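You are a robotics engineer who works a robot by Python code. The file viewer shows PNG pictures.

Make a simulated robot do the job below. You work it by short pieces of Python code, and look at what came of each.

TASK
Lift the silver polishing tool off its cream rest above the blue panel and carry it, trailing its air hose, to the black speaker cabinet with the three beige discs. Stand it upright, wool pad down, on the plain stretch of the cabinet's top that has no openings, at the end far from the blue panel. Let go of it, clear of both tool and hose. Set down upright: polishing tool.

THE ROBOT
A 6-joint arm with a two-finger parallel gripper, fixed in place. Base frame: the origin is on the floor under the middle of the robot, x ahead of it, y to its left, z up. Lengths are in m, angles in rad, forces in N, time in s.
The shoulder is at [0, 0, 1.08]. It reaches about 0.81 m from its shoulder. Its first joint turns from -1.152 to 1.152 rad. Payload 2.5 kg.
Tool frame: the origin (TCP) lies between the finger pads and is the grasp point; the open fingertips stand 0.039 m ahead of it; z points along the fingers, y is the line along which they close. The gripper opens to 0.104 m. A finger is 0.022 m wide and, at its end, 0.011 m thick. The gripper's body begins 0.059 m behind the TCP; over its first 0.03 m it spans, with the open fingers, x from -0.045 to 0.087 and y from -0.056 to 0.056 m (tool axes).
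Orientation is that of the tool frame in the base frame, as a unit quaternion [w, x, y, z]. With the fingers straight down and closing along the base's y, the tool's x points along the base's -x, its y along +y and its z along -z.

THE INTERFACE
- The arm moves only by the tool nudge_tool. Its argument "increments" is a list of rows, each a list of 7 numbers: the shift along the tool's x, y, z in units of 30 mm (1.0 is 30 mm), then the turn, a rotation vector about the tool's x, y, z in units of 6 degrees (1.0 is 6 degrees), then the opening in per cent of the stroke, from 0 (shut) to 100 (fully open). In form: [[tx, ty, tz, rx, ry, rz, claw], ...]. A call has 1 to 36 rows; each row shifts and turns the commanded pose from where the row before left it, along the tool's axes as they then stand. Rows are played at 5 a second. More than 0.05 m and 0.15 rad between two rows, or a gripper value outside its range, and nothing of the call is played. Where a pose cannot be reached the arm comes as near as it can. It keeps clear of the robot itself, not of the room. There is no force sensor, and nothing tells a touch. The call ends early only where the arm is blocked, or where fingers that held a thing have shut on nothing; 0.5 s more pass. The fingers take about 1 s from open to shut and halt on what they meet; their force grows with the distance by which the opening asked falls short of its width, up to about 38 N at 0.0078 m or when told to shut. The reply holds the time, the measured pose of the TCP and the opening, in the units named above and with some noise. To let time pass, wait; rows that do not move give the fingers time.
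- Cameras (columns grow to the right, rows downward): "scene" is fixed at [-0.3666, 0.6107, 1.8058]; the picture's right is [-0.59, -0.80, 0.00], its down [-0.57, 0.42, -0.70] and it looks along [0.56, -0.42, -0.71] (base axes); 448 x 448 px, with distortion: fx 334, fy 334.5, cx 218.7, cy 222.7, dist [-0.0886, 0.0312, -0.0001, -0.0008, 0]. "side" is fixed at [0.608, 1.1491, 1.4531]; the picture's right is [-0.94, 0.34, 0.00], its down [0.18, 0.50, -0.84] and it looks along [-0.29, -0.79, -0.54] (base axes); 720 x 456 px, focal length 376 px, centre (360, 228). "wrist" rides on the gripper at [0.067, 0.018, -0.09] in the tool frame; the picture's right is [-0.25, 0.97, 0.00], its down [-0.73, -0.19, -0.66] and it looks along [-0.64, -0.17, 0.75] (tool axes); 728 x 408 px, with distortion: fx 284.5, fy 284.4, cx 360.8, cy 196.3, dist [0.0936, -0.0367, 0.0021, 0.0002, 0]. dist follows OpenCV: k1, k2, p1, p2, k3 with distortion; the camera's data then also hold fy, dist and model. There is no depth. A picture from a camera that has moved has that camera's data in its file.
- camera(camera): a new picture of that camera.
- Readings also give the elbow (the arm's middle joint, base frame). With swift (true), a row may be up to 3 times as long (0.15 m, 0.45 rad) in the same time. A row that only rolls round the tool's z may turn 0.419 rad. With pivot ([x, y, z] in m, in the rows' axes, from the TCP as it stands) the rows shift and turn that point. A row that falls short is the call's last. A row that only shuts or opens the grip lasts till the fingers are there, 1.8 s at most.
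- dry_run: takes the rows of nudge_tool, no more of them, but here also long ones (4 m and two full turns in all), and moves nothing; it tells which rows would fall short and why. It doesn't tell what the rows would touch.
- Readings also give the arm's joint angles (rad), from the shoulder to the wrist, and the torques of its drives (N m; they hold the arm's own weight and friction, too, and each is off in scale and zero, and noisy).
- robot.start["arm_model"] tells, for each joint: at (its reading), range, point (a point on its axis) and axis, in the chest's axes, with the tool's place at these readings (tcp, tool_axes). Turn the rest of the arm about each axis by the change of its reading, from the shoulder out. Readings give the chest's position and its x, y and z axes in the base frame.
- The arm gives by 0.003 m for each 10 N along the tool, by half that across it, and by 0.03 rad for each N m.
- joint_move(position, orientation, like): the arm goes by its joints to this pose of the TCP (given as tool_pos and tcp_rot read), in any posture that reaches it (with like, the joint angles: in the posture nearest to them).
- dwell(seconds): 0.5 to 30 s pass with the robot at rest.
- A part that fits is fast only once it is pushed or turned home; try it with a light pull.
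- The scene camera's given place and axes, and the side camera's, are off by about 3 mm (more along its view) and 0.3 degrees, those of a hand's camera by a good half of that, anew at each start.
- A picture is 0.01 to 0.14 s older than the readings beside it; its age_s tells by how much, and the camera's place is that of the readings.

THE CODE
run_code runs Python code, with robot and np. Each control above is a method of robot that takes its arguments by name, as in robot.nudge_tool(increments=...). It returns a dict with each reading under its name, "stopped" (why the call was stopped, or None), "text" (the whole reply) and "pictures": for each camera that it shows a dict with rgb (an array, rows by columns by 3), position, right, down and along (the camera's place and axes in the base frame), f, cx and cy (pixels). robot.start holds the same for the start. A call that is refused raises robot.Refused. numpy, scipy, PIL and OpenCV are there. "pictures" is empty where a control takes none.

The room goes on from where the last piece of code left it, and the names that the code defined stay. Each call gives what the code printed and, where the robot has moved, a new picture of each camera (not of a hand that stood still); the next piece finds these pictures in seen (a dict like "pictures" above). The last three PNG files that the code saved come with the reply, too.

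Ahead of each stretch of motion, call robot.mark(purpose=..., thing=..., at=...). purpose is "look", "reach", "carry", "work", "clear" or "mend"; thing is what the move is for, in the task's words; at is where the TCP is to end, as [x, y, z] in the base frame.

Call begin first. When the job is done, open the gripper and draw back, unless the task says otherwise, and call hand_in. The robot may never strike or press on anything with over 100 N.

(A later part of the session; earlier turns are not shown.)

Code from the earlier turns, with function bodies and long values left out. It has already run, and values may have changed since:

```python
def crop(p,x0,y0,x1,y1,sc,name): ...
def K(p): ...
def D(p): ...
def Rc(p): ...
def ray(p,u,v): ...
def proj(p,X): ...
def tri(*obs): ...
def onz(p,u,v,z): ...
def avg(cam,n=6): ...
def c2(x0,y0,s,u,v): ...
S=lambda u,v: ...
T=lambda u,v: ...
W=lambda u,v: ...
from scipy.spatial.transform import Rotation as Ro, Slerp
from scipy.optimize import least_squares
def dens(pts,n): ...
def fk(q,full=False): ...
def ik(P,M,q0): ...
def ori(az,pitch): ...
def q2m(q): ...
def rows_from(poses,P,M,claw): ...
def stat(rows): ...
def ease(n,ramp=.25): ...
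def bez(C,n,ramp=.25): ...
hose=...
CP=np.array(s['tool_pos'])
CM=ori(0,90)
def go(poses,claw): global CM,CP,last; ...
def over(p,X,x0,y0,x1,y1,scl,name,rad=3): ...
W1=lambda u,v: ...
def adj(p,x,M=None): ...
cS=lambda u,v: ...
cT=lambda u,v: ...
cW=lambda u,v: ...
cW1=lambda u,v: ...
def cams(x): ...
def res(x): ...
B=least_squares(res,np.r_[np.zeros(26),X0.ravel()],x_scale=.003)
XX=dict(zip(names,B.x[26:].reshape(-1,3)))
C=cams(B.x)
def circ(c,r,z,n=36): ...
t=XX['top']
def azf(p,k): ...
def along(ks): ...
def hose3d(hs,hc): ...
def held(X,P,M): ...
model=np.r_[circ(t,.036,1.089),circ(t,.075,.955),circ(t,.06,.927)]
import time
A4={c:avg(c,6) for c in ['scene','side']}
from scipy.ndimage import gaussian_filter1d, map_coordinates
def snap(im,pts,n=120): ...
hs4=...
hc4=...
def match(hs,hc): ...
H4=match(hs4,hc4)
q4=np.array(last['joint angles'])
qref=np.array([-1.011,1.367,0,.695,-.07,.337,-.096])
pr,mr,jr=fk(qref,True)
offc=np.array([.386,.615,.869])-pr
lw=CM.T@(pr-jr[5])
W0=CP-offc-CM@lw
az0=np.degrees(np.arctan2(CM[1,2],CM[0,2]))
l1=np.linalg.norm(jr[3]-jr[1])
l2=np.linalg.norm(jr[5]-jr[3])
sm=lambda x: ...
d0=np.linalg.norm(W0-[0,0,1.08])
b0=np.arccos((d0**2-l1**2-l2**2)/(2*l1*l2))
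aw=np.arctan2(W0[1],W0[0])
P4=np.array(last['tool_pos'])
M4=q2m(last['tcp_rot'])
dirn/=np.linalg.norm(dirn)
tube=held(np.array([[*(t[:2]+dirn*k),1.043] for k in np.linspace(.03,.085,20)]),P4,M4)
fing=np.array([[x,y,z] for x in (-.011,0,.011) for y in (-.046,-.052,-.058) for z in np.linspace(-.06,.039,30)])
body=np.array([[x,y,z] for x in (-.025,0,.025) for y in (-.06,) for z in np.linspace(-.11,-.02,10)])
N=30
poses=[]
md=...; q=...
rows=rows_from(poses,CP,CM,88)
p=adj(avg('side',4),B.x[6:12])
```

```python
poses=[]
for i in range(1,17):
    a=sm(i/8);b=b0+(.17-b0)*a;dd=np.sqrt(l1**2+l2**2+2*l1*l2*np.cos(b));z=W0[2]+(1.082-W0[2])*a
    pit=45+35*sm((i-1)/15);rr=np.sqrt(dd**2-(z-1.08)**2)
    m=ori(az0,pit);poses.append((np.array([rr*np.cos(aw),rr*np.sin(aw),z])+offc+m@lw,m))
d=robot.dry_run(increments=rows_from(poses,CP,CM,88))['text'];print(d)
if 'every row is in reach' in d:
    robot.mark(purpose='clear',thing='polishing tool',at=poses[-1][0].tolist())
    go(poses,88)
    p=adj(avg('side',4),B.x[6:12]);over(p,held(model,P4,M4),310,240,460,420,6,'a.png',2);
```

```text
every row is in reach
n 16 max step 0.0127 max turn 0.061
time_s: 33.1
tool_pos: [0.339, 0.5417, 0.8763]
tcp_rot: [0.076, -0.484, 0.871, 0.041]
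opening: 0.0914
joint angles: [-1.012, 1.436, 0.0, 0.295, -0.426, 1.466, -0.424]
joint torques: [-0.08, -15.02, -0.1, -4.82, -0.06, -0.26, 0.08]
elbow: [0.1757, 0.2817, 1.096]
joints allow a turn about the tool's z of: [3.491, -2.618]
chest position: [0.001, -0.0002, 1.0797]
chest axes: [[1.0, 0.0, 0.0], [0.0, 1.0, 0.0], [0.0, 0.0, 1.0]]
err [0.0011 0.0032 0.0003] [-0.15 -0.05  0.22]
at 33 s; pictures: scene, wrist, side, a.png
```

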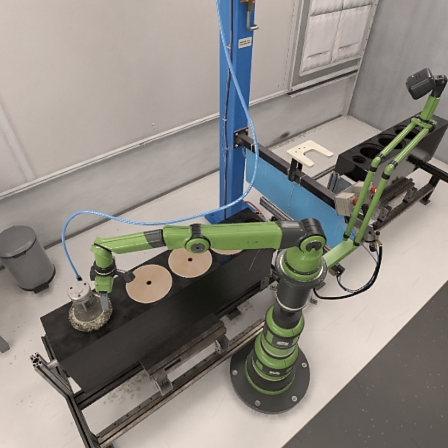

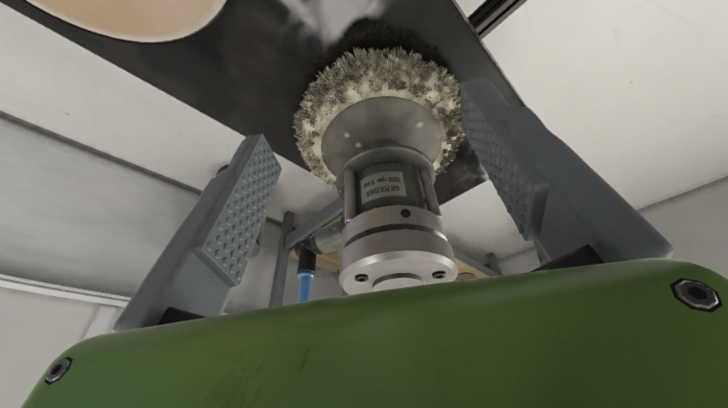

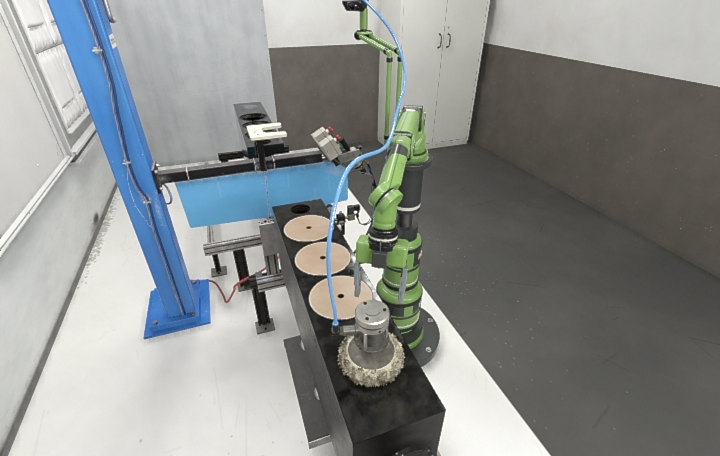

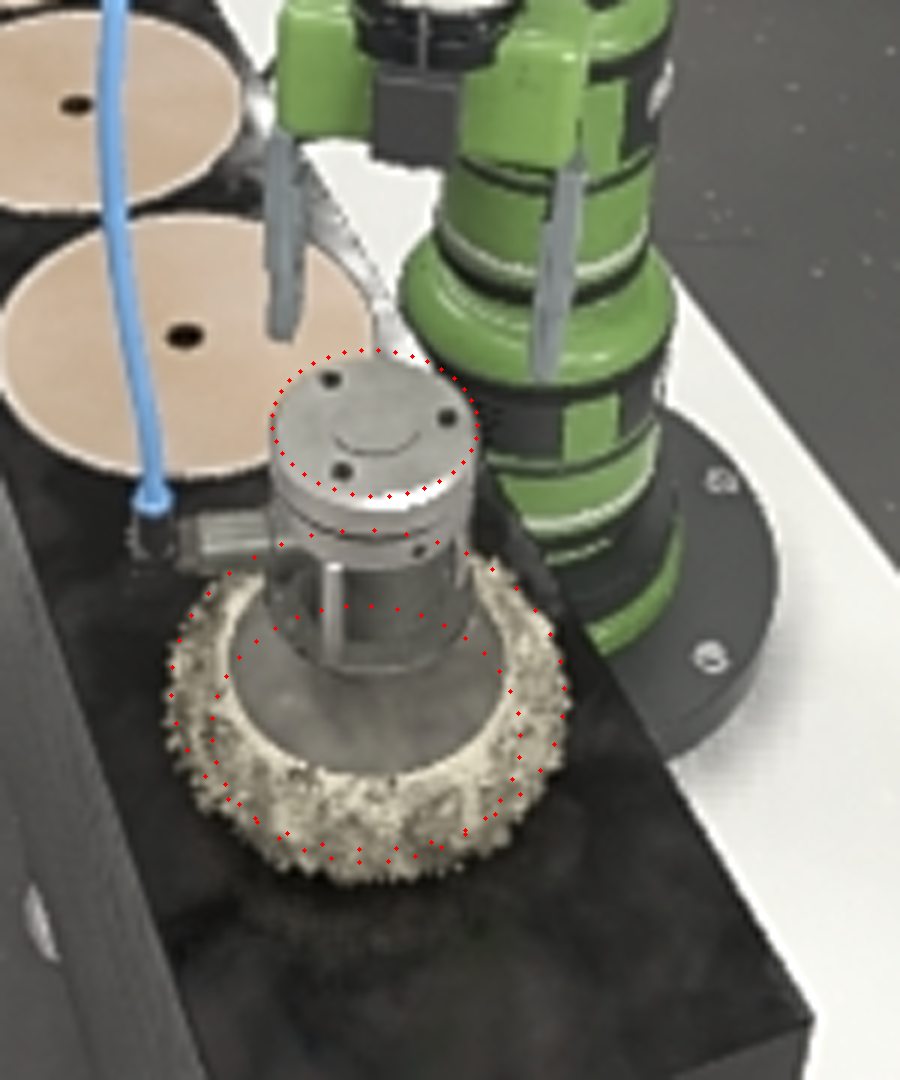

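```python
A5={c:avg(c,6) for c in ['scene','side']}
hs5=snap(A5['side']['rgb'],[(335,320),(330,290),(329,255),(332,220),(339,190),(349,168),(362,158),(378,152),(390,142),(396,118),(404,85),(402,58),(390,28),(367,1)])
hc5=snap(A5['scene']['rgb'],[(80,278),(69,258),(63,238),(66,223),(76,213),(92,212),(112,218),(135,223),(160,224),(190,218),(220,209),(243,196),(256,170),(254,135),(243,100),(231,68),(222,35),(217,1)])
H5=match(hs5,hc5);q5=np.array(last['joint angles']);jp=fk(q5,True)[2];print(np.array(jp).round(3))
a=-q5[0];print(np.c_[H5,H5[:,:2]@[np.cos(a),np.sin(a)],H5[:,:2]@[-np.sin(a),np.cos(a)]][::6].round(3))
for da in (6,4,0,-3,-6,-10,-15,-20,-30):
    q=q5.copy();q[0]-=np.radians(da);jp=fk(q,True)[2]
    arm=np.r_[np.linspace(jp[1],jp[3],20),np.linspace(jp[4]+(jp[4]-jp[5])*.2,jp[5],20)];print(da,md(arm,H5))
over(adj(A5['side'],B.x[6:12]),H5,290,0,480,400,3,'a.png',1);over(adj(A5['scene'],B.x[:6]),H5,40,0,340,340,3,'b.png',1);
```

```text
[[0.    0.    0.965]
 [0.    0.    1.08 ]
 [0.052 0.083 1.093]
 [0.175 0.28  1.097]
 [0.223 0.356 1.11 ]
 [0.319 0.51  1.081]
 [0.325 0.519 1.018]]
[[ 0.46   0.601  0.865  0.753 -0.071]
 [ 0.466  0.604  0.911  0.76  -0.075]
 [ 0.47   0.604  0.96   0.761 -0.078]
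 [ 0.471  0.6    1.002  0.758 -0.081]
 [ 0.468  0.594  1.039  0.751 -0.082]
 [ 0.46   0.584  1.072  0.739 -0.081]
 [ 0.451  0.571  1.101  0.723 -0.08 ]
 [ 0.437  0.556  1.128  0.704 -0.076]
 [ 0.419  0.538  1.152  0.679 -0.07 ]
 [ 0.39   0.508  1.166  0.638 -0.062]
 [ 0.346  0.47   1.167  0.582 -0.044]
 [ 0.301  0.428  1.157  0.523 -0.028]
 [ 0.263  0.38   1.149  0.462 -0.022]
 [ 0.226  0.329  1.155  0.399 -0.017]
 [ 0.196  0.276  1.166  0.338 -0.02 ]
 [ 0.164  0.225  1.184  0.277 -0.02 ]
 [ 0.134  0.185  1.215  0.228 -0.015]
 [ 0.117  0.156  1.255  0.194 -0.017]
 [ 0.118  0.134  1.297  0.176 -0.029]
 [ 0.133  0.12   1.338  0.172 -0.049]
 [ 0.157  0.111  1.375  0.177 -0.074]
 [ 0.186  0.103  1.406  0.186 -0.104]]
6 0.071
4 0.06
0 0.044
-3 0.041
-6 0.047
-10 0.065
-15 0.092
-20 0.116
-30 0.151
at 33 s; pictures: a.png, b.png
```

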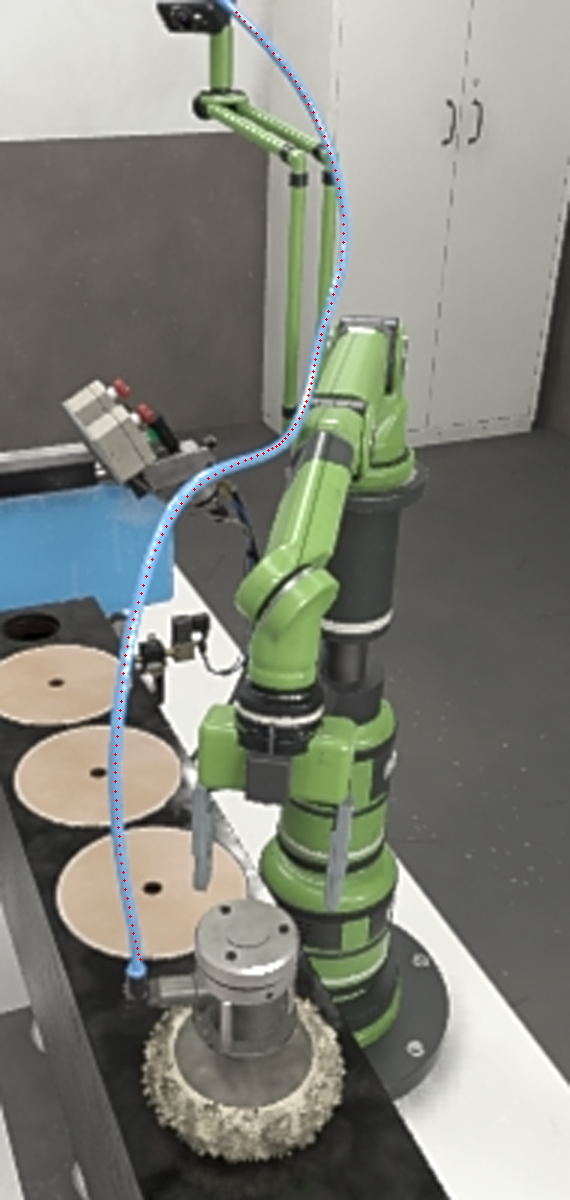

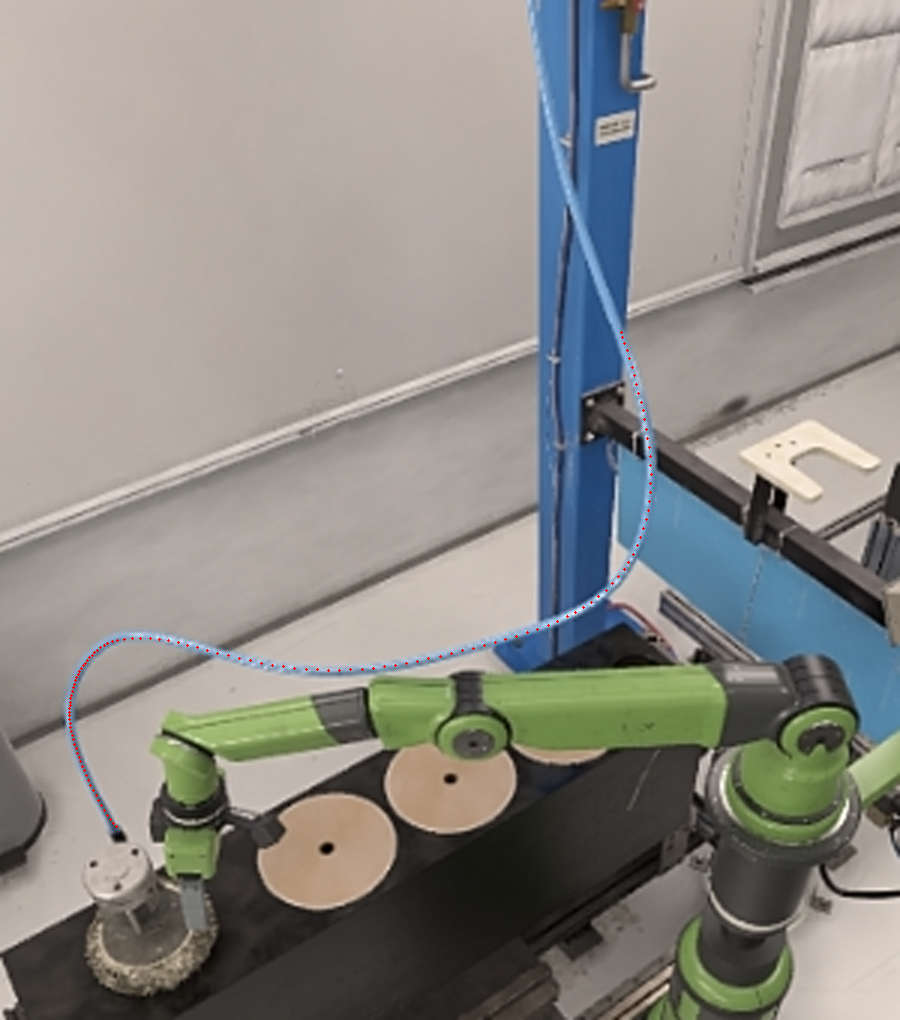

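```python
poses=[];claw=[];N=18
for i in range(1,N+1):
    k=sm((i-9)/9);z=1.082-.025*sm(i/4)+.06*k
    dd=np.sqrt(l1**2+l2**2+2*l1*l2*np.cos(.17))-.014*k
    pit=80+4*sm(i/4);da=-32*sm((i-1)/(N-1))
    rr=np.sqrt(dd**2-(z-1.08)**2);Rz=Ro.from_euler('z',da,degrees=True).as_matrix()
    m=ori(az0+da,pit);poses.append((Rz@(np.array([rr*np.cos(aw),rr*np.sin(aw),z])+offc)+m@lw,m));claw.append(88 if i<5 else 100)
print(np.array([p for p,m in poses]).round(3))
d=robot.dry_run(increments=rows_from(poses,CP,CM,claw))['text'];print(d)
if 'every row is in reach' in d:
    robot.mark(purpose='clear',thing='polishing tool and air hose',at=poses[-1][0].tolist())
    go(poses,claw)
    p=adj(avg('side',4),B.x[6:12]);over(p,held(model,P4,M4),310,240,460,420,6,'a.png',2);
```

```text
[[0.337 0.537 0.872]
 [0.337 0.53  0.862]
 [0.343 0.521 0.853]
 [0.354 0.51  0.849]
 [0.37  0.498 0.849]
 [0.389 0.484 0.849]
 [0.409 0.467 0.849]
 [0.431 0.447 0.849]
 [0.452 0.426 0.849]
 [0.472 0.403 0.851]
 [0.49  0.379 0.856]
 [0.506 0.355 0.864]
 [0.519 0.331 0.874]
 [0.529 0.31  0.884]
 [0.536 0.292 0.893]
 [0.542 0.277 0.901]
 [0.544 0.268 0.907]
 [0.545 0.265 0.909]]
every row is in reach
n 18 max step 0.0306 max turn 0.049
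time_s: 37.2
tool_pos: [0.5436, 0.2666, 0.9061]
tcp_rot: [0.052, -0.223, 0.973, 0.015]
opening: 0.1039
joint angles: [-0.454, 1.206, 0.0, 0.679, -0.377, 1.354, -0.382]
joint torques: [-0.02, -14.45, -0.15, -4.96, -0.23, 0.0, 0.06]
elbow: [0.2867, 0.1421, 1.1738]
joints allow a turn about the tool's z of: [3.316, -2.618]
chest position: [0.001, -0.0002, 1.0797]
chest axes: [[1.0, 0.0, 0.0], [0.0, 1.0, 0.0], [0.0, 0.0, 1.0]]
err [-0.0017  0.002  -0.0028] [ 0.4  -0.03 -0.05]
at 39 s; pictures: scene, wrist, side, a.png
```

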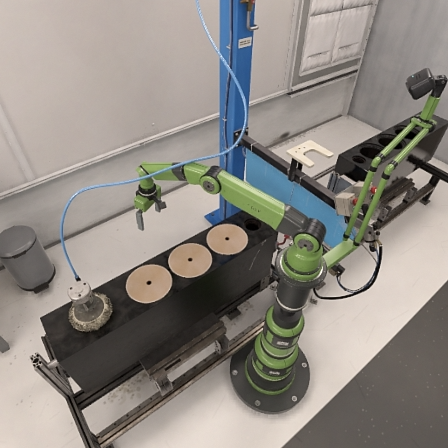

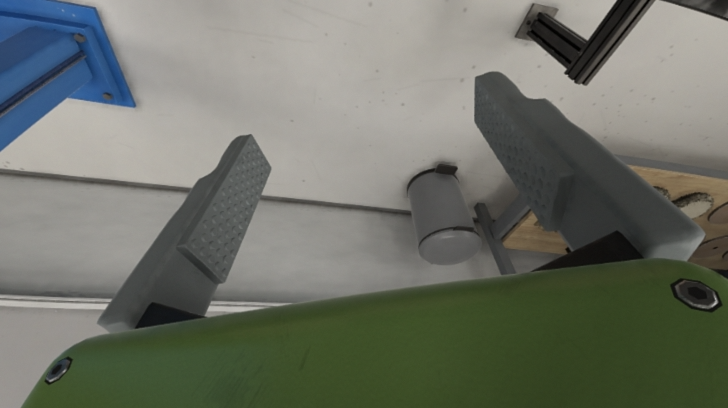

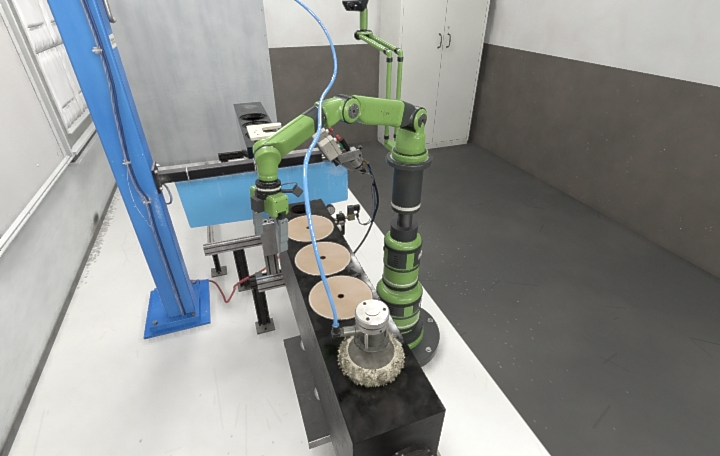

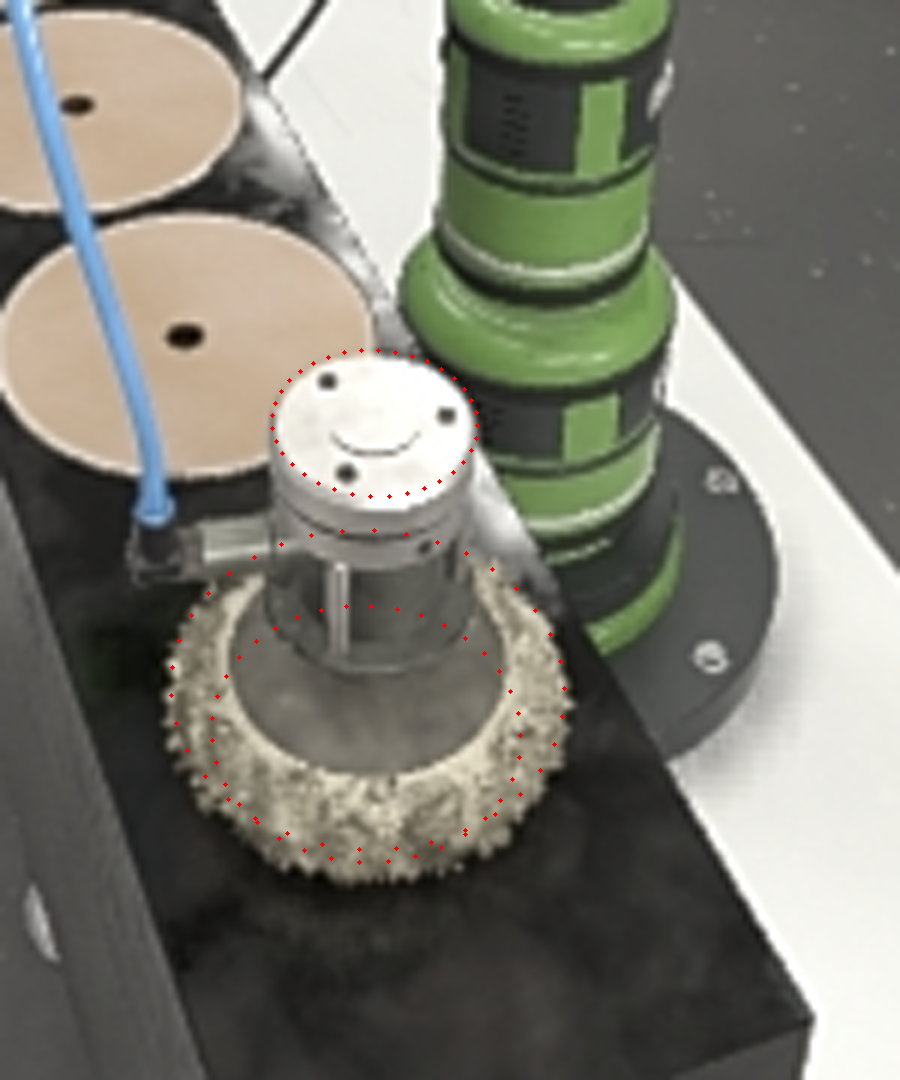

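```python
r=robot.dwell(seconds=2);print(r['time_s'])
A6={c:avg(c,6) for c in ['scene','side']}
hs6=snap(A6['side']['rgb'],[(335,322),(329,293),(318,258),(309,220),(305,185),(307,158),(315,141),(320,127),(320,108),(323,95),(332,82),(335,62),(330,37),(316,17),(297,1)])
hc6=snap(A6['scene']['rgb'],[(78,278),(68,257),(62,234),(64,211),(74,195),(92,187),(115,184),(140,179),(165,169),(192,160),(218,155),(236,144),(245,122),(244,100),(234,75),(218,52),(205,27),(197,1)])
H6=match(hs6,hc6);q6=np.array(r['joint angles']);jp=fk(q6,True)[2];print(np.array(jp).round(3))
a=-q6[0];print(np.c_[H6,H6[:,:2]@[np.cos(a),np.sin(a)],H6[:,:2]@[-np.sin(a),np.cos(a)]][::6].round(3))
arm=np.r_[np.linspace(jp[1],jp[3],20),np.linspace(jp[4]+(jp[4]-jp[5])*.2,jp[5],20)];print(md(arm,H6))
over(adj(A6['side'],B.x[6:12]),H6,230,0,450,400,3,'a.png',1);over(adj(A6['scene'],B.x[:6]),H6,40,0,340,340,3,'b.png',1);
```

```text
43.8
[[0.    0.    0.965]
 [0.    0.    1.08 ]
 [0.083 0.041 1.115]
 [0.286 0.14  1.172]
 [0.367 0.179 1.171]
 [0.524 0.256 1.114]
 [0.53  0.259 1.05 ]]
[[ 0.462  0.606  0.869  0.681  0.342]
 [ 0.471  0.609  0.916  0.69   0.34 ]
 [ 0.479  0.606  0.959  0.696  0.335]
 [ 0.485  0.602  1.     0.7    0.328]
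 [ 0.488  0.594  1.036  0.699  0.32 ]
 [ 0.49   0.583  1.067  0.696  0.309]
 [ 0.493  0.568  1.095  0.692  0.294]
 [ 0.492  0.55   1.121  0.684  0.278]
 [ 0.488  0.527  1.145  0.67   0.259]
 [ 0.479  0.495  1.165  0.647  0.235]
 [ 0.461  0.456  1.18   0.614  0.207]
 [ 0.441  0.402  1.174  0.573  0.168]
 [ 0.416  0.345  1.179  0.525  0.128]
 [ 0.396  0.286  1.19   0.481  0.083]
 [ 0.379  0.226  1.204  0.44   0.037]
 [ 0.351  0.171  1.22   0.391 -0.   ]
 [ 0.318  0.118  1.231  0.338 -0.033]
 [ 0.291  0.07   1.259  0.292 -0.065]
 [ 0.282  0.041  1.3    0.272 -0.087]
 [ 0.289  0.025  1.34   0.271 -0.104]
 [ 0.31   0.013  1.375  0.284 -0.124]
 [ 0.34   0.005  1.405  0.308 -0.145]]
0.041
at 44 s; pictures: scene, wrist, side, a.png, b.png
```

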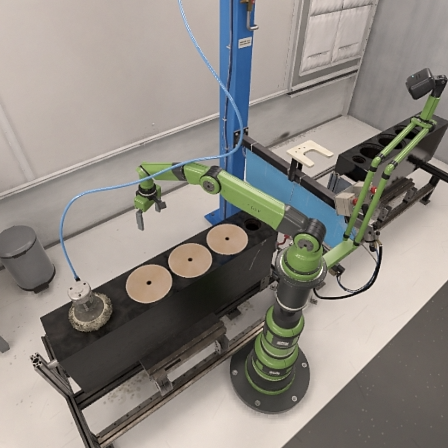

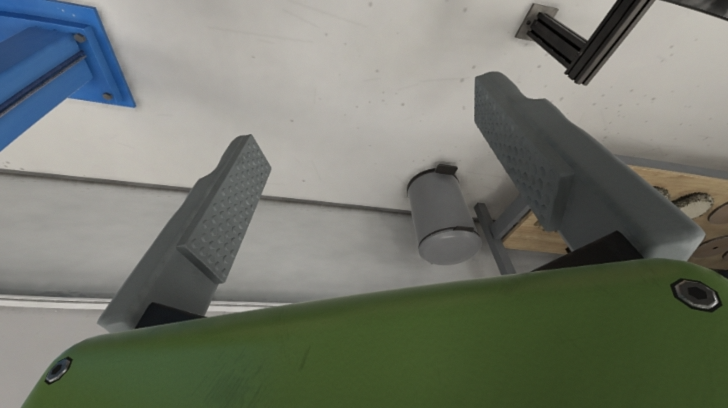

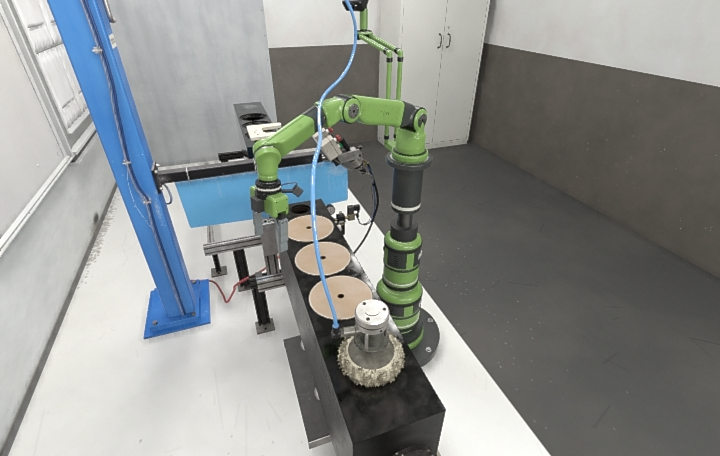

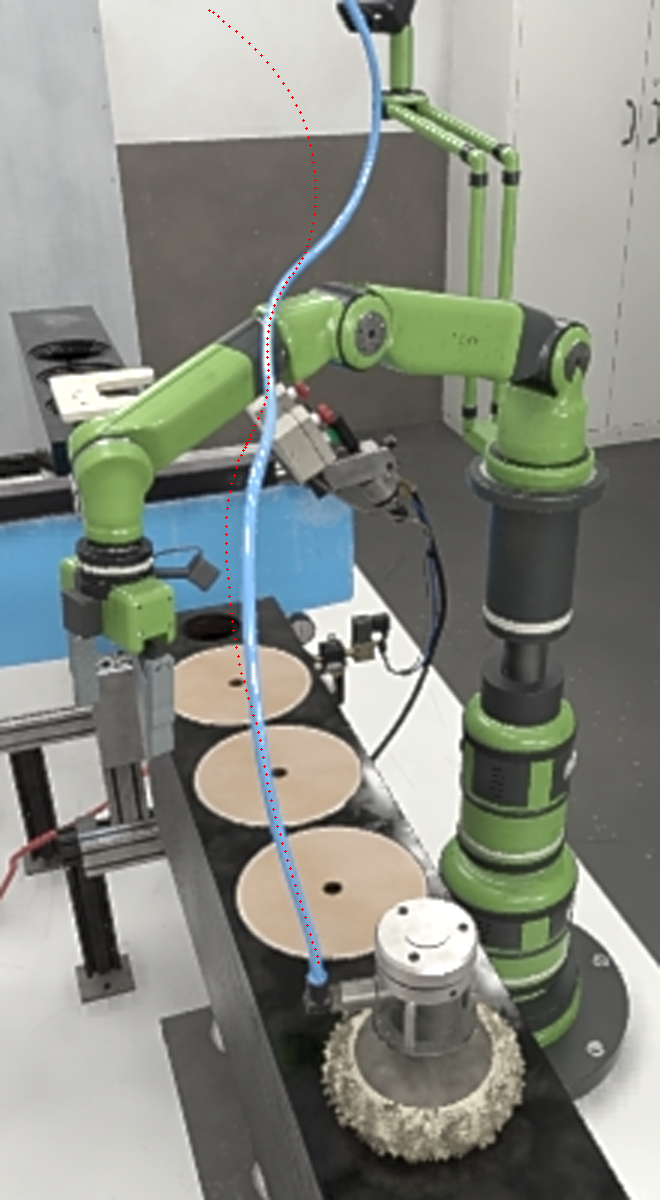

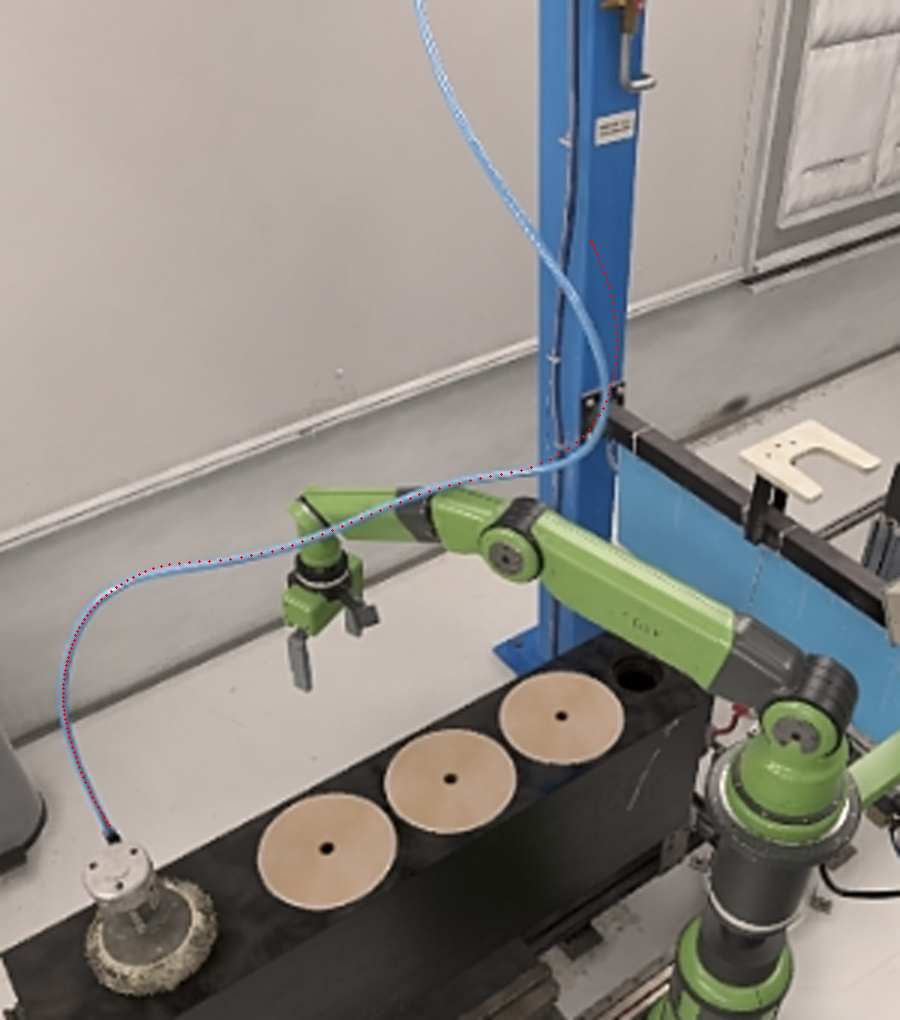

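```python
poses=[];N=13
for k in ease(N,.35):
    z=1.117+(.96-1.117)*k
    dd=np.sqrt(l1**2+l2**2+2*l1*l2*np.cos(.17))-.014+.0115*k
    pit=84+(50-84)*k;da=-32
    rr=np.sqrt(dd**2-(z-1.08)**2);Rz=Ro.from_euler('z',da,degrees=True).as_matrix()
    m=ori(az0+da,pit);poses.append((Rz@(np.array([rr*np.cos(aw),rr*np.sin(aw),z])+offc)+m@lw,m))
print(np.array([p for p,m in poses]).round(3))
d=robot.dry_run(increments=rows_from(poses,CP,CM,100))['text'];print(d)
if 'every row is in reach' in d:
    robot.mark(purpose='mend',thing='air hose',at=poses[-1][0].tolist())
    go(poses,100)
    r=robot.dwell(seconds=3)
```

```text
[[0.548 0.266 0.906]
 [0.554 0.269 0.899]
 [0.564 0.274 0.889]
 [0.575 0.279 0.876]
 [0.587 0.285 0.864]
 [0.599 0.29  0.852]
 [0.609 0.296 0.841]
 [0.619 0.3   0.83 ]
 [0.628 0.305 0.82 ]
 [0.636 0.309 0.812]
 [0.642 0.311 0.805]
 [0.645 0.313 0.801]
 [0.647 0.314 0.8  ]]
every row is in reach
n 13 max step 0.0182 max turn 0.061
time_s: 46.8
tool_pos: [0.6463, 0.3148, 0.7997]
tcp_rot: [0.333, -0.209, 0.916, 0.078]
opening: 0.1039
joint angles: [-0.45, 1.571, 0.0, 0.456, -0.115, 0.483, -0.127]
joint torques: [0.05, -15.67, -0.13, -5.19, -0.23, -0.79, 0.08]
elbow: [0.2978, 0.1431, 1.0534]
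joints allow a turn about the tool's z of: [3.142, -2.793]
chest position: [0.001, -0.0002, 1.0797]
chest axes: [[1.0, 0.0, 0.0], [0.0, 1.0, 0.0], [0.0, 0.0, 1.0]]
err [-0.0003  0.001  -0.0002] [ 0.19  0.09 -0.1 ]
at 50 s; pictures: scene, wrist, side
```

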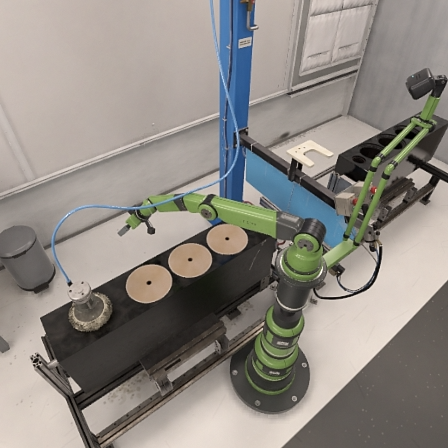

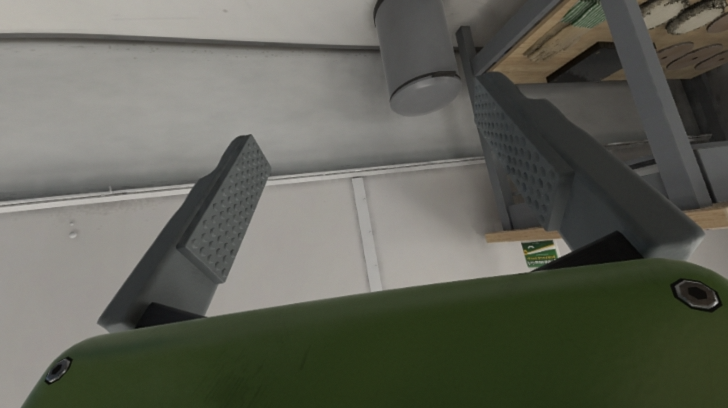

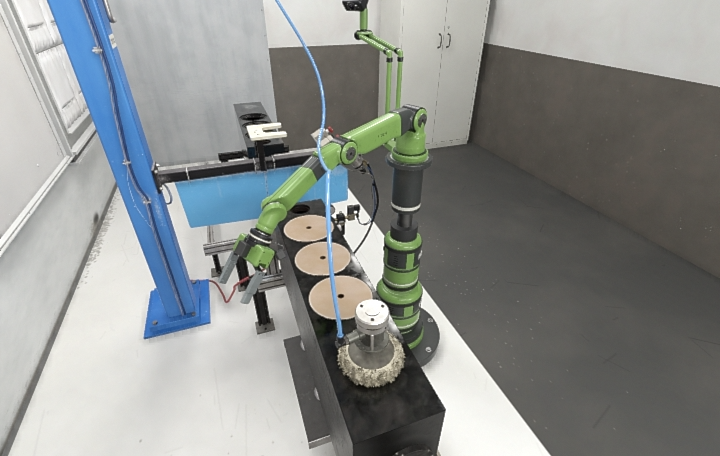

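```python
time.sleep(2.2)
A7={c:avg(c,6) for c in ['scene','side']}
hs7=snap(seen['side']['rgb'],[(340,336),(337,305),(332,270),(329,235),(328,200),(328,175),(323,162),(319,150),(321,132),(324,110),(322,88),(314,62),(300,38),(287,17),(277,1)])
hc7=snap(seen['scene']['rgb'],[(69,281),(59,264),(53,245),(56,227),(68,213),(85,207),(105,206),(130,208),(152,204),(178,197),(200,189),(220,180),(234,165),(238,143),(233,115),(225,85),(217,45),(212,1)])
H7=match(hs7,hc7);q7=np.array(r['joint angles']);jp=fk(q7,True)[2];print(np.array(jp).round(3))
a=-q7[0];print(np.c_[H7,H7[:,:2]@[np.cos(a),np.sin(a)],H7[:,:2]@[-np.sin(a),np.cos(a)]][::6].round(3))
arm=np.r_[np.linspace(jp[1],jp[3],20),np.linspace(jp[4]+(jp[4]-jp[5])*.2,jp[5],20)];print(md(arm,H7))
for H in (H4,H5,H7,hose): print(np.linalg.norm(np.diff(H[::3],axis=0),axis=1).sum(),H[-1],H[-1]-H[-8])
over(adj(A7['side'],B.x[6:12]),H7,200,0,450,400,3,'a.png',1);over(adj(A7['scene'],B.x[:6]),H7,40,0,340,340,3,'b.png',1);
```

```text
[[0.    0.    0.965]
 [0.    0.    1.08 ]
 [0.089 0.043 1.08 ]
 [0.297 0.144 1.053]
 [0.378 0.183 1.04 ]
 [0.526 0.255 0.959]
 [0.563 0.274 0.91 ]]
[[ 0.463  0.638  0.863  0.696  0.371]
 [ 0.467  0.64   0.908  0.699  0.371]
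 [ 0.471  0.64   0.955  0.703  0.37 ]
 [ 0.473  0.636  0.995  0.703  0.365]
 [ 0.473  0.628  1.03   0.7    0.358]
 [ 0.471  0.616  1.061  0.693  0.349]
 [ 0.467  0.6    1.088  0.682  0.336]
 [ 0.461  0.58   1.112  0.668  0.321]
 [ 0.452  0.555  1.134  0.649  0.302]
 [ 0.44   0.514  1.147  0.621  0.27 ]
 [ 0.427  0.459  1.135  0.584  0.226]
 [ 0.412  0.402  1.109  0.546  0.181]
 [ 0.399  0.339  1.088  0.507  0.131]
 [ 0.389  0.269  1.079  0.468  0.072]
 [ 0.379  0.198  1.081  0.428  0.013]
 [ 0.36   0.131  1.093  0.381 -0.039]
 [ 0.335  0.076  1.116  0.334 -0.078]
 [ 0.321  0.041  1.156  0.307 -0.103]
 [ 0.32   0.023  1.203  0.298 -0.119]
 [ 0.329  0.016  1.249  0.303 -0.129]
 [ 0.345  0.014  1.292  0.317 -0.138]
 [ 0.366  0.013  1.331  0.335 -0.148]
 [ 0.387  0.013  1.369  0.354 -0.158]
 [ 0.408  0.01   1.404  0.371 -0.169]]
0.037
1.0144363552507698 [0.18412738 0.10703665 1.42249709] [ 0.03025952 -0.00872901  0.02958688]
1.0408516551599836 [0.20356805 0.09836748 1.42121585] [ 0.03246953 -0.00854065  0.03021832]
1.1582217540663147 [0.41859335 0.00880765 1.42191892] [ 0.02086481 -0.00278121  0.03522342]
1.2324301730833593 [ 0.657 -0.033  1.432] [-0.00434042 -0.00506666  0.03972524]
at 50 s; pictures: a.png, b.png
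```

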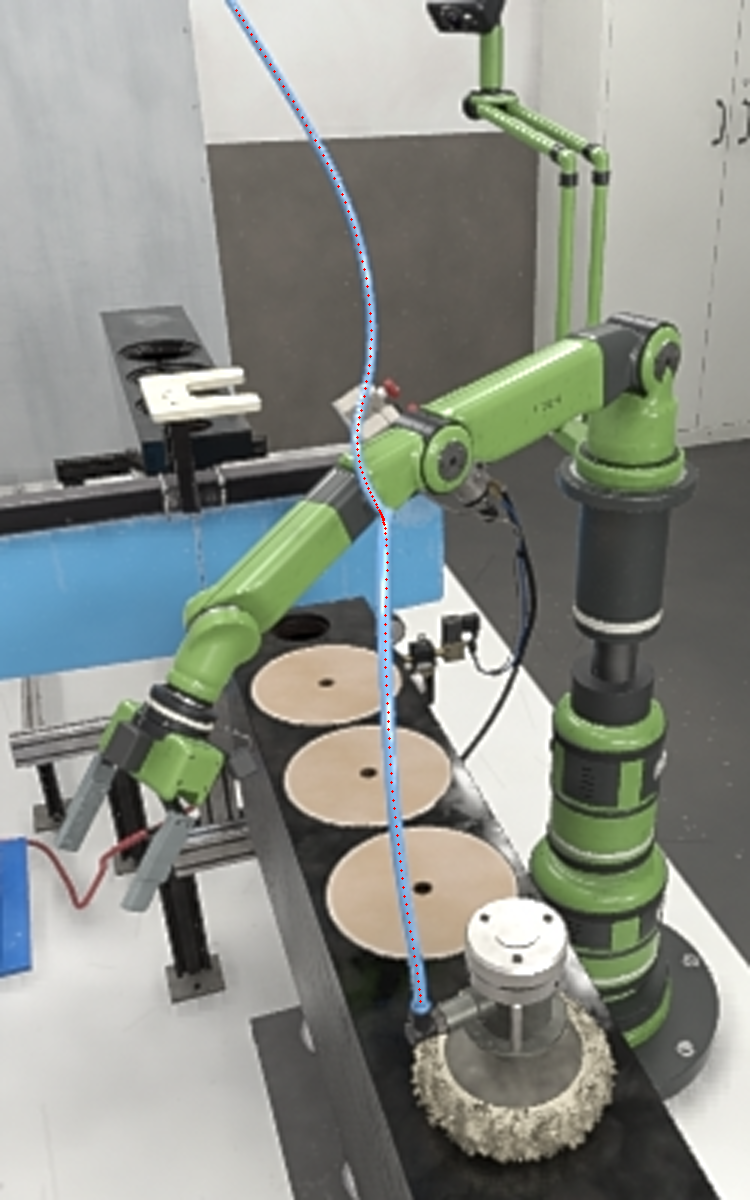

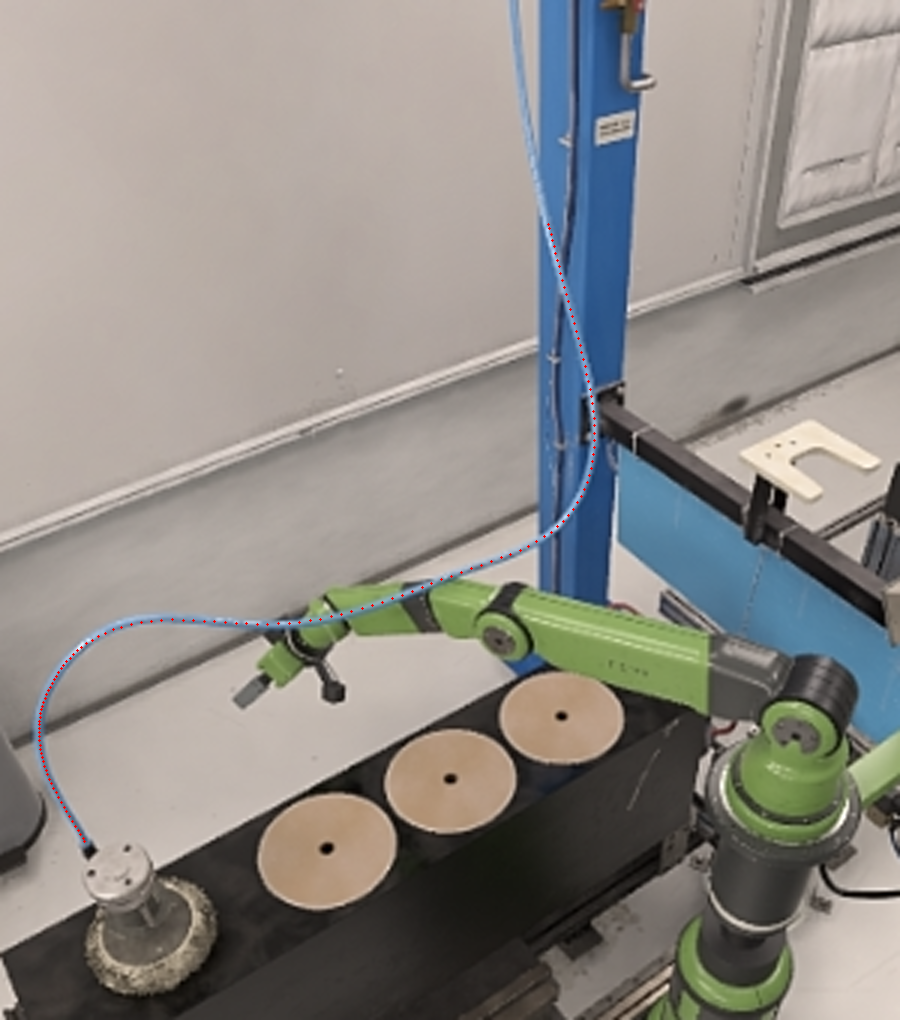

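```python
from scipy.optimize import minimize
def rod(p0,anc,Lh,kb,X,pin=None,ka=0.,n=30):
    h=Lh/n
    def f(v):
        V=v.reshape(n,3);nr=np.linalg.norm(V,axis=1)[:,None];T=V/nr;P=p0+np.cumsum(T,0)*h
        Tx=np.r_[[[0,0,1.]],T];dT=np.diff(Tx,axis=0);w=np.ones((n,1));w[0]=2
        E=.5*kb/h*(w*dT**2).sum()+h*P[:,2].sum()+.5*ka*kb/h*((T[-1]-[0,0,1])**2).sum()
        gT=kb/h*w*dT;gT[:-1]-=kb/h*dT[1:];gT[-1]+=ka*kb/h*(T[-1]-[0,0,1])
        gP=np.zeros((n,3));gP[:,2]=h;e=P[-1]-anc;E+=150*e@e;gP[-1]+=300*e
        if pin is not None:
            x=pin[0]/h-1;i=int(x);fr=x-i;e=P[i]*(1-fr)+P[i+1]*fr-pin[1];E+=100*e@e;gP[i]+=200*e*(1-fr);gP[i+1]+=200*e*fr
        gT=gT+h*np.cumsum(gP[::-1],0)[::-1];g=(gT-T*(gT*T).sum(1)[:,None])/nr
        return E,g.ravel()
    Y=dens(np.r_[X[::12],[anc]],n+1);T0=np.diff(Y,axis=0);T0/=np.linalg.norm(T0,axis=1)[:,None]
    v=minimize(f,T0.ravel(),jac=True,method='L-BFGS-B',options=dict(maxiter=1500,ftol=1e-14,gtol=1e-8)).x.reshape(n,3)
    return np.r_[[p0],p0+np.cumsum(v/np.linalg.norm(v,axis=1)[:,None],0)*h]
def arc(H): return np.r_[0,np.cumsum(np.linalg.norm(np.diff(H,axis=0),axis=1))]
def pinat(H,y): i=np.argmin(abs(H[:,1]-y));return (arc(H)[i],H[i])
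data=[(hose,None),(H4,pinat(H4,.33)),(H5,pinat(H5,.36)),(H7,pinat(H7,.19))]
def rs(x):
    o=[]
    for H,pn in data:
        Y=rod(H[0],x[:3],x[3],np.exp(x[4]),H,pn,x[5]);sH=arc(H)[::10];o.append((np.array([np.interp(sH,arc(Y),Y[:,j]) for j in range(3)]).T-H[::10]).ravel())
    return np.concatenate(o)
F=least_squares(rs,[.6,-.15,1.95,1.78,np.log(.008),.5],diff_step=2e-3,max_nfev=15,bounds=([0,-1,1.5,1.3,-9,0],[1.2,.5,2.6,2.6,-1,2]));print(F.x,np.sqrt(np.mean(F.fun**2)))
x=F.x;HF=rod(H7[0],x[:3],x[3],np.exp(x[4]),H7,None,x[5]);print(HF.round(3))
print('post top',tri((C['sd'],*c2(240,180,4,105,167)),(C['sc'],*c2(20,180,4,950,135))),tri((C['sd'],*c2(240,180,4,105,167)),(C['w0'],*c2(120,0,2.4,180,340))))
print('profile end',tri((C['sd'],205,246),(C['sc'],*c2(20,180,4,968,72))))
```

```text
[ 0.39827546 -0.2921243   2.20607578  1.98543885 -3.15500336  0.91521089] 0.0670635728468115
[[ 0.463  0.638  0.863]
 [ 0.463  0.626  0.928]
 [ 0.46   0.591  0.985]
 [ 0.457  0.54   1.027]
 [ 0.452  0.48   1.054]
 [ 0.448  0.416  1.068]
 [ 0.443  0.35   1.073]
 [ 0.439  0.284  1.074]
 [ 0.434  0.218  1.073]
 [ 0.429  0.152  1.074]
 [ 0.425  0.086  1.081]
 [ 0.42   0.021  1.094]
 [ 0.416 -0.041  1.116]
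 [ 0.412 -0.099  1.148]
 [ 0.408 -0.151  1.188]
 [ 0.405 -0.197  1.236]
 [ 0.402 -0.234  1.291]
 [ 0.4   -0.264  1.35 ]
 [ 0.399 -0.286  1.412]
 [ 0.398 -0.301  1.476]
 [ 0.397 -0.311  1.542]
 [ 0.397 -0.317  1.608]
 [ 0.396 -0.319  1.674]
 [ 0.396 -0.318  1.74 ]
 [ 0.397 -0.315  1.806]
 [ 0.397 -0.311  1.872]
 [ 0.397 -0.307  1.938]
 [ 0.398 -0.302  2.004]
 [ 0.398 -0.298  2.07 ]
 [ 0.398 -0.295  2.136]
 [ 0.398 -0.293  2.203]]
post top (array([ 0.5131, -0.299 ,  0.6011]), [0.0008, 0.0008]) (array([ 0.5139, -0.3073,  0.5975]), [0.0025, 0.0025])
profile end (array([ 0.8162, -0.6388,  0.318 ]), [0.0017, 0.0017])
at 50 s; pictures: none, as the robot has not moved
```

```python
poses=[];N=22
for i in range(1,N+1):
    k=sm(i/7);z=.96+(.885-.96)*k
    dd=np.sqrt(l1**2+l2**2+2*l1*l2*np.cos(.17))-.0025
    pit=50-5*k;da=-32-39*sm((i-2)/(N-2))
    rr=np.sqrt(dd**2-(z-1.08)**2);Rz=Ro.from_euler('z',da,degrees=True).as_matrix()
    m=ori(az0+da,pit);poses.append((Rz@(np.array([rr*np.cos(aw),rr*np.sin(aw),z])+offc)+m@lw,m))
for p,m in poses: print(p.round(3),'cam',(p+m@[.087,.04,-.09]).round(3))
print(robot.dry_run(increments=rows_from(poses,CP,CM,100))['text'])
tp=np.array([p+m@[0,y,.039] for p,m in poses for y in (-.06,.06)])
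over(adj(A7['side'],B.x[6:12]),tp,150,150,400,380,4,'a.png',2);over(adj(A7['scene'],B.x[:6]),tp,90,120,310,290,4,'b.png',2);over(C['w0'],tp,0,0,728,300,2,'c.png',2);
```

```text
[0.647 0.314 0.796] cam [0.517 0.295 0.809]
[0.646 0.314 0.787] cam [0.517 0.295 0.798]
[0.647 0.31  0.775] cam [0.517 0.292 0.784]
[0.65  0.3   0.762] cam [0.52  0.284 0.768]
[0.655 0.285 0.75 ] cam [0.524 0.272 0.754]
[0.661 0.265 0.741] cam [0.53  0.255 0.743]
[0.67  0.241 0.737] cam [0.538 0.236 0.739]
[0.679 0.214 0.737] cam [0.547 0.214 0.739]
[0.688 0.183 0.737] cam [0.556 0.189 0.739]
[0.696 0.15  0.737] cam [0.565 0.163 0.739]
[0.702 0.115 0.737] cam [0.572 0.134 0.739]
[0.707 0.079 0.737] cam [0.578 0.105 0.739]
[0.71  0.043 0.737] cam [0.583 0.075 0.739]
[0.712 0.008 0.737] cam [0.586 0.046 0.739]
[ 0.711 -0.026  0.737] cam [0.588 0.018 0.739]
[ 0.709 -0.058  0.737] cam [ 0.588 -0.008  0.739]
[ 0.706 -0.087  0.737] cam [ 0.587 -0.032  0.739]
[ 0.703 -0.112  0.737] cam [ 0.585 -0.053  0.739]
[ 0.699 -0.133  0.737] cam [ 0.584 -0.07   0.739]
[ 0.696 -0.148  0.737] cam [ 0.582 -0.083  0.739]
[ 0.694 -0.158  0.737] cam [ 0.581 -0.091  0.739]
[ 0.693 -0.161  0.737] cam [ 0.58  -0.094  0.739]
every row is in reach
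at 50 s; pictures: scene, wrist, side, a.png, b.png, c.png
```

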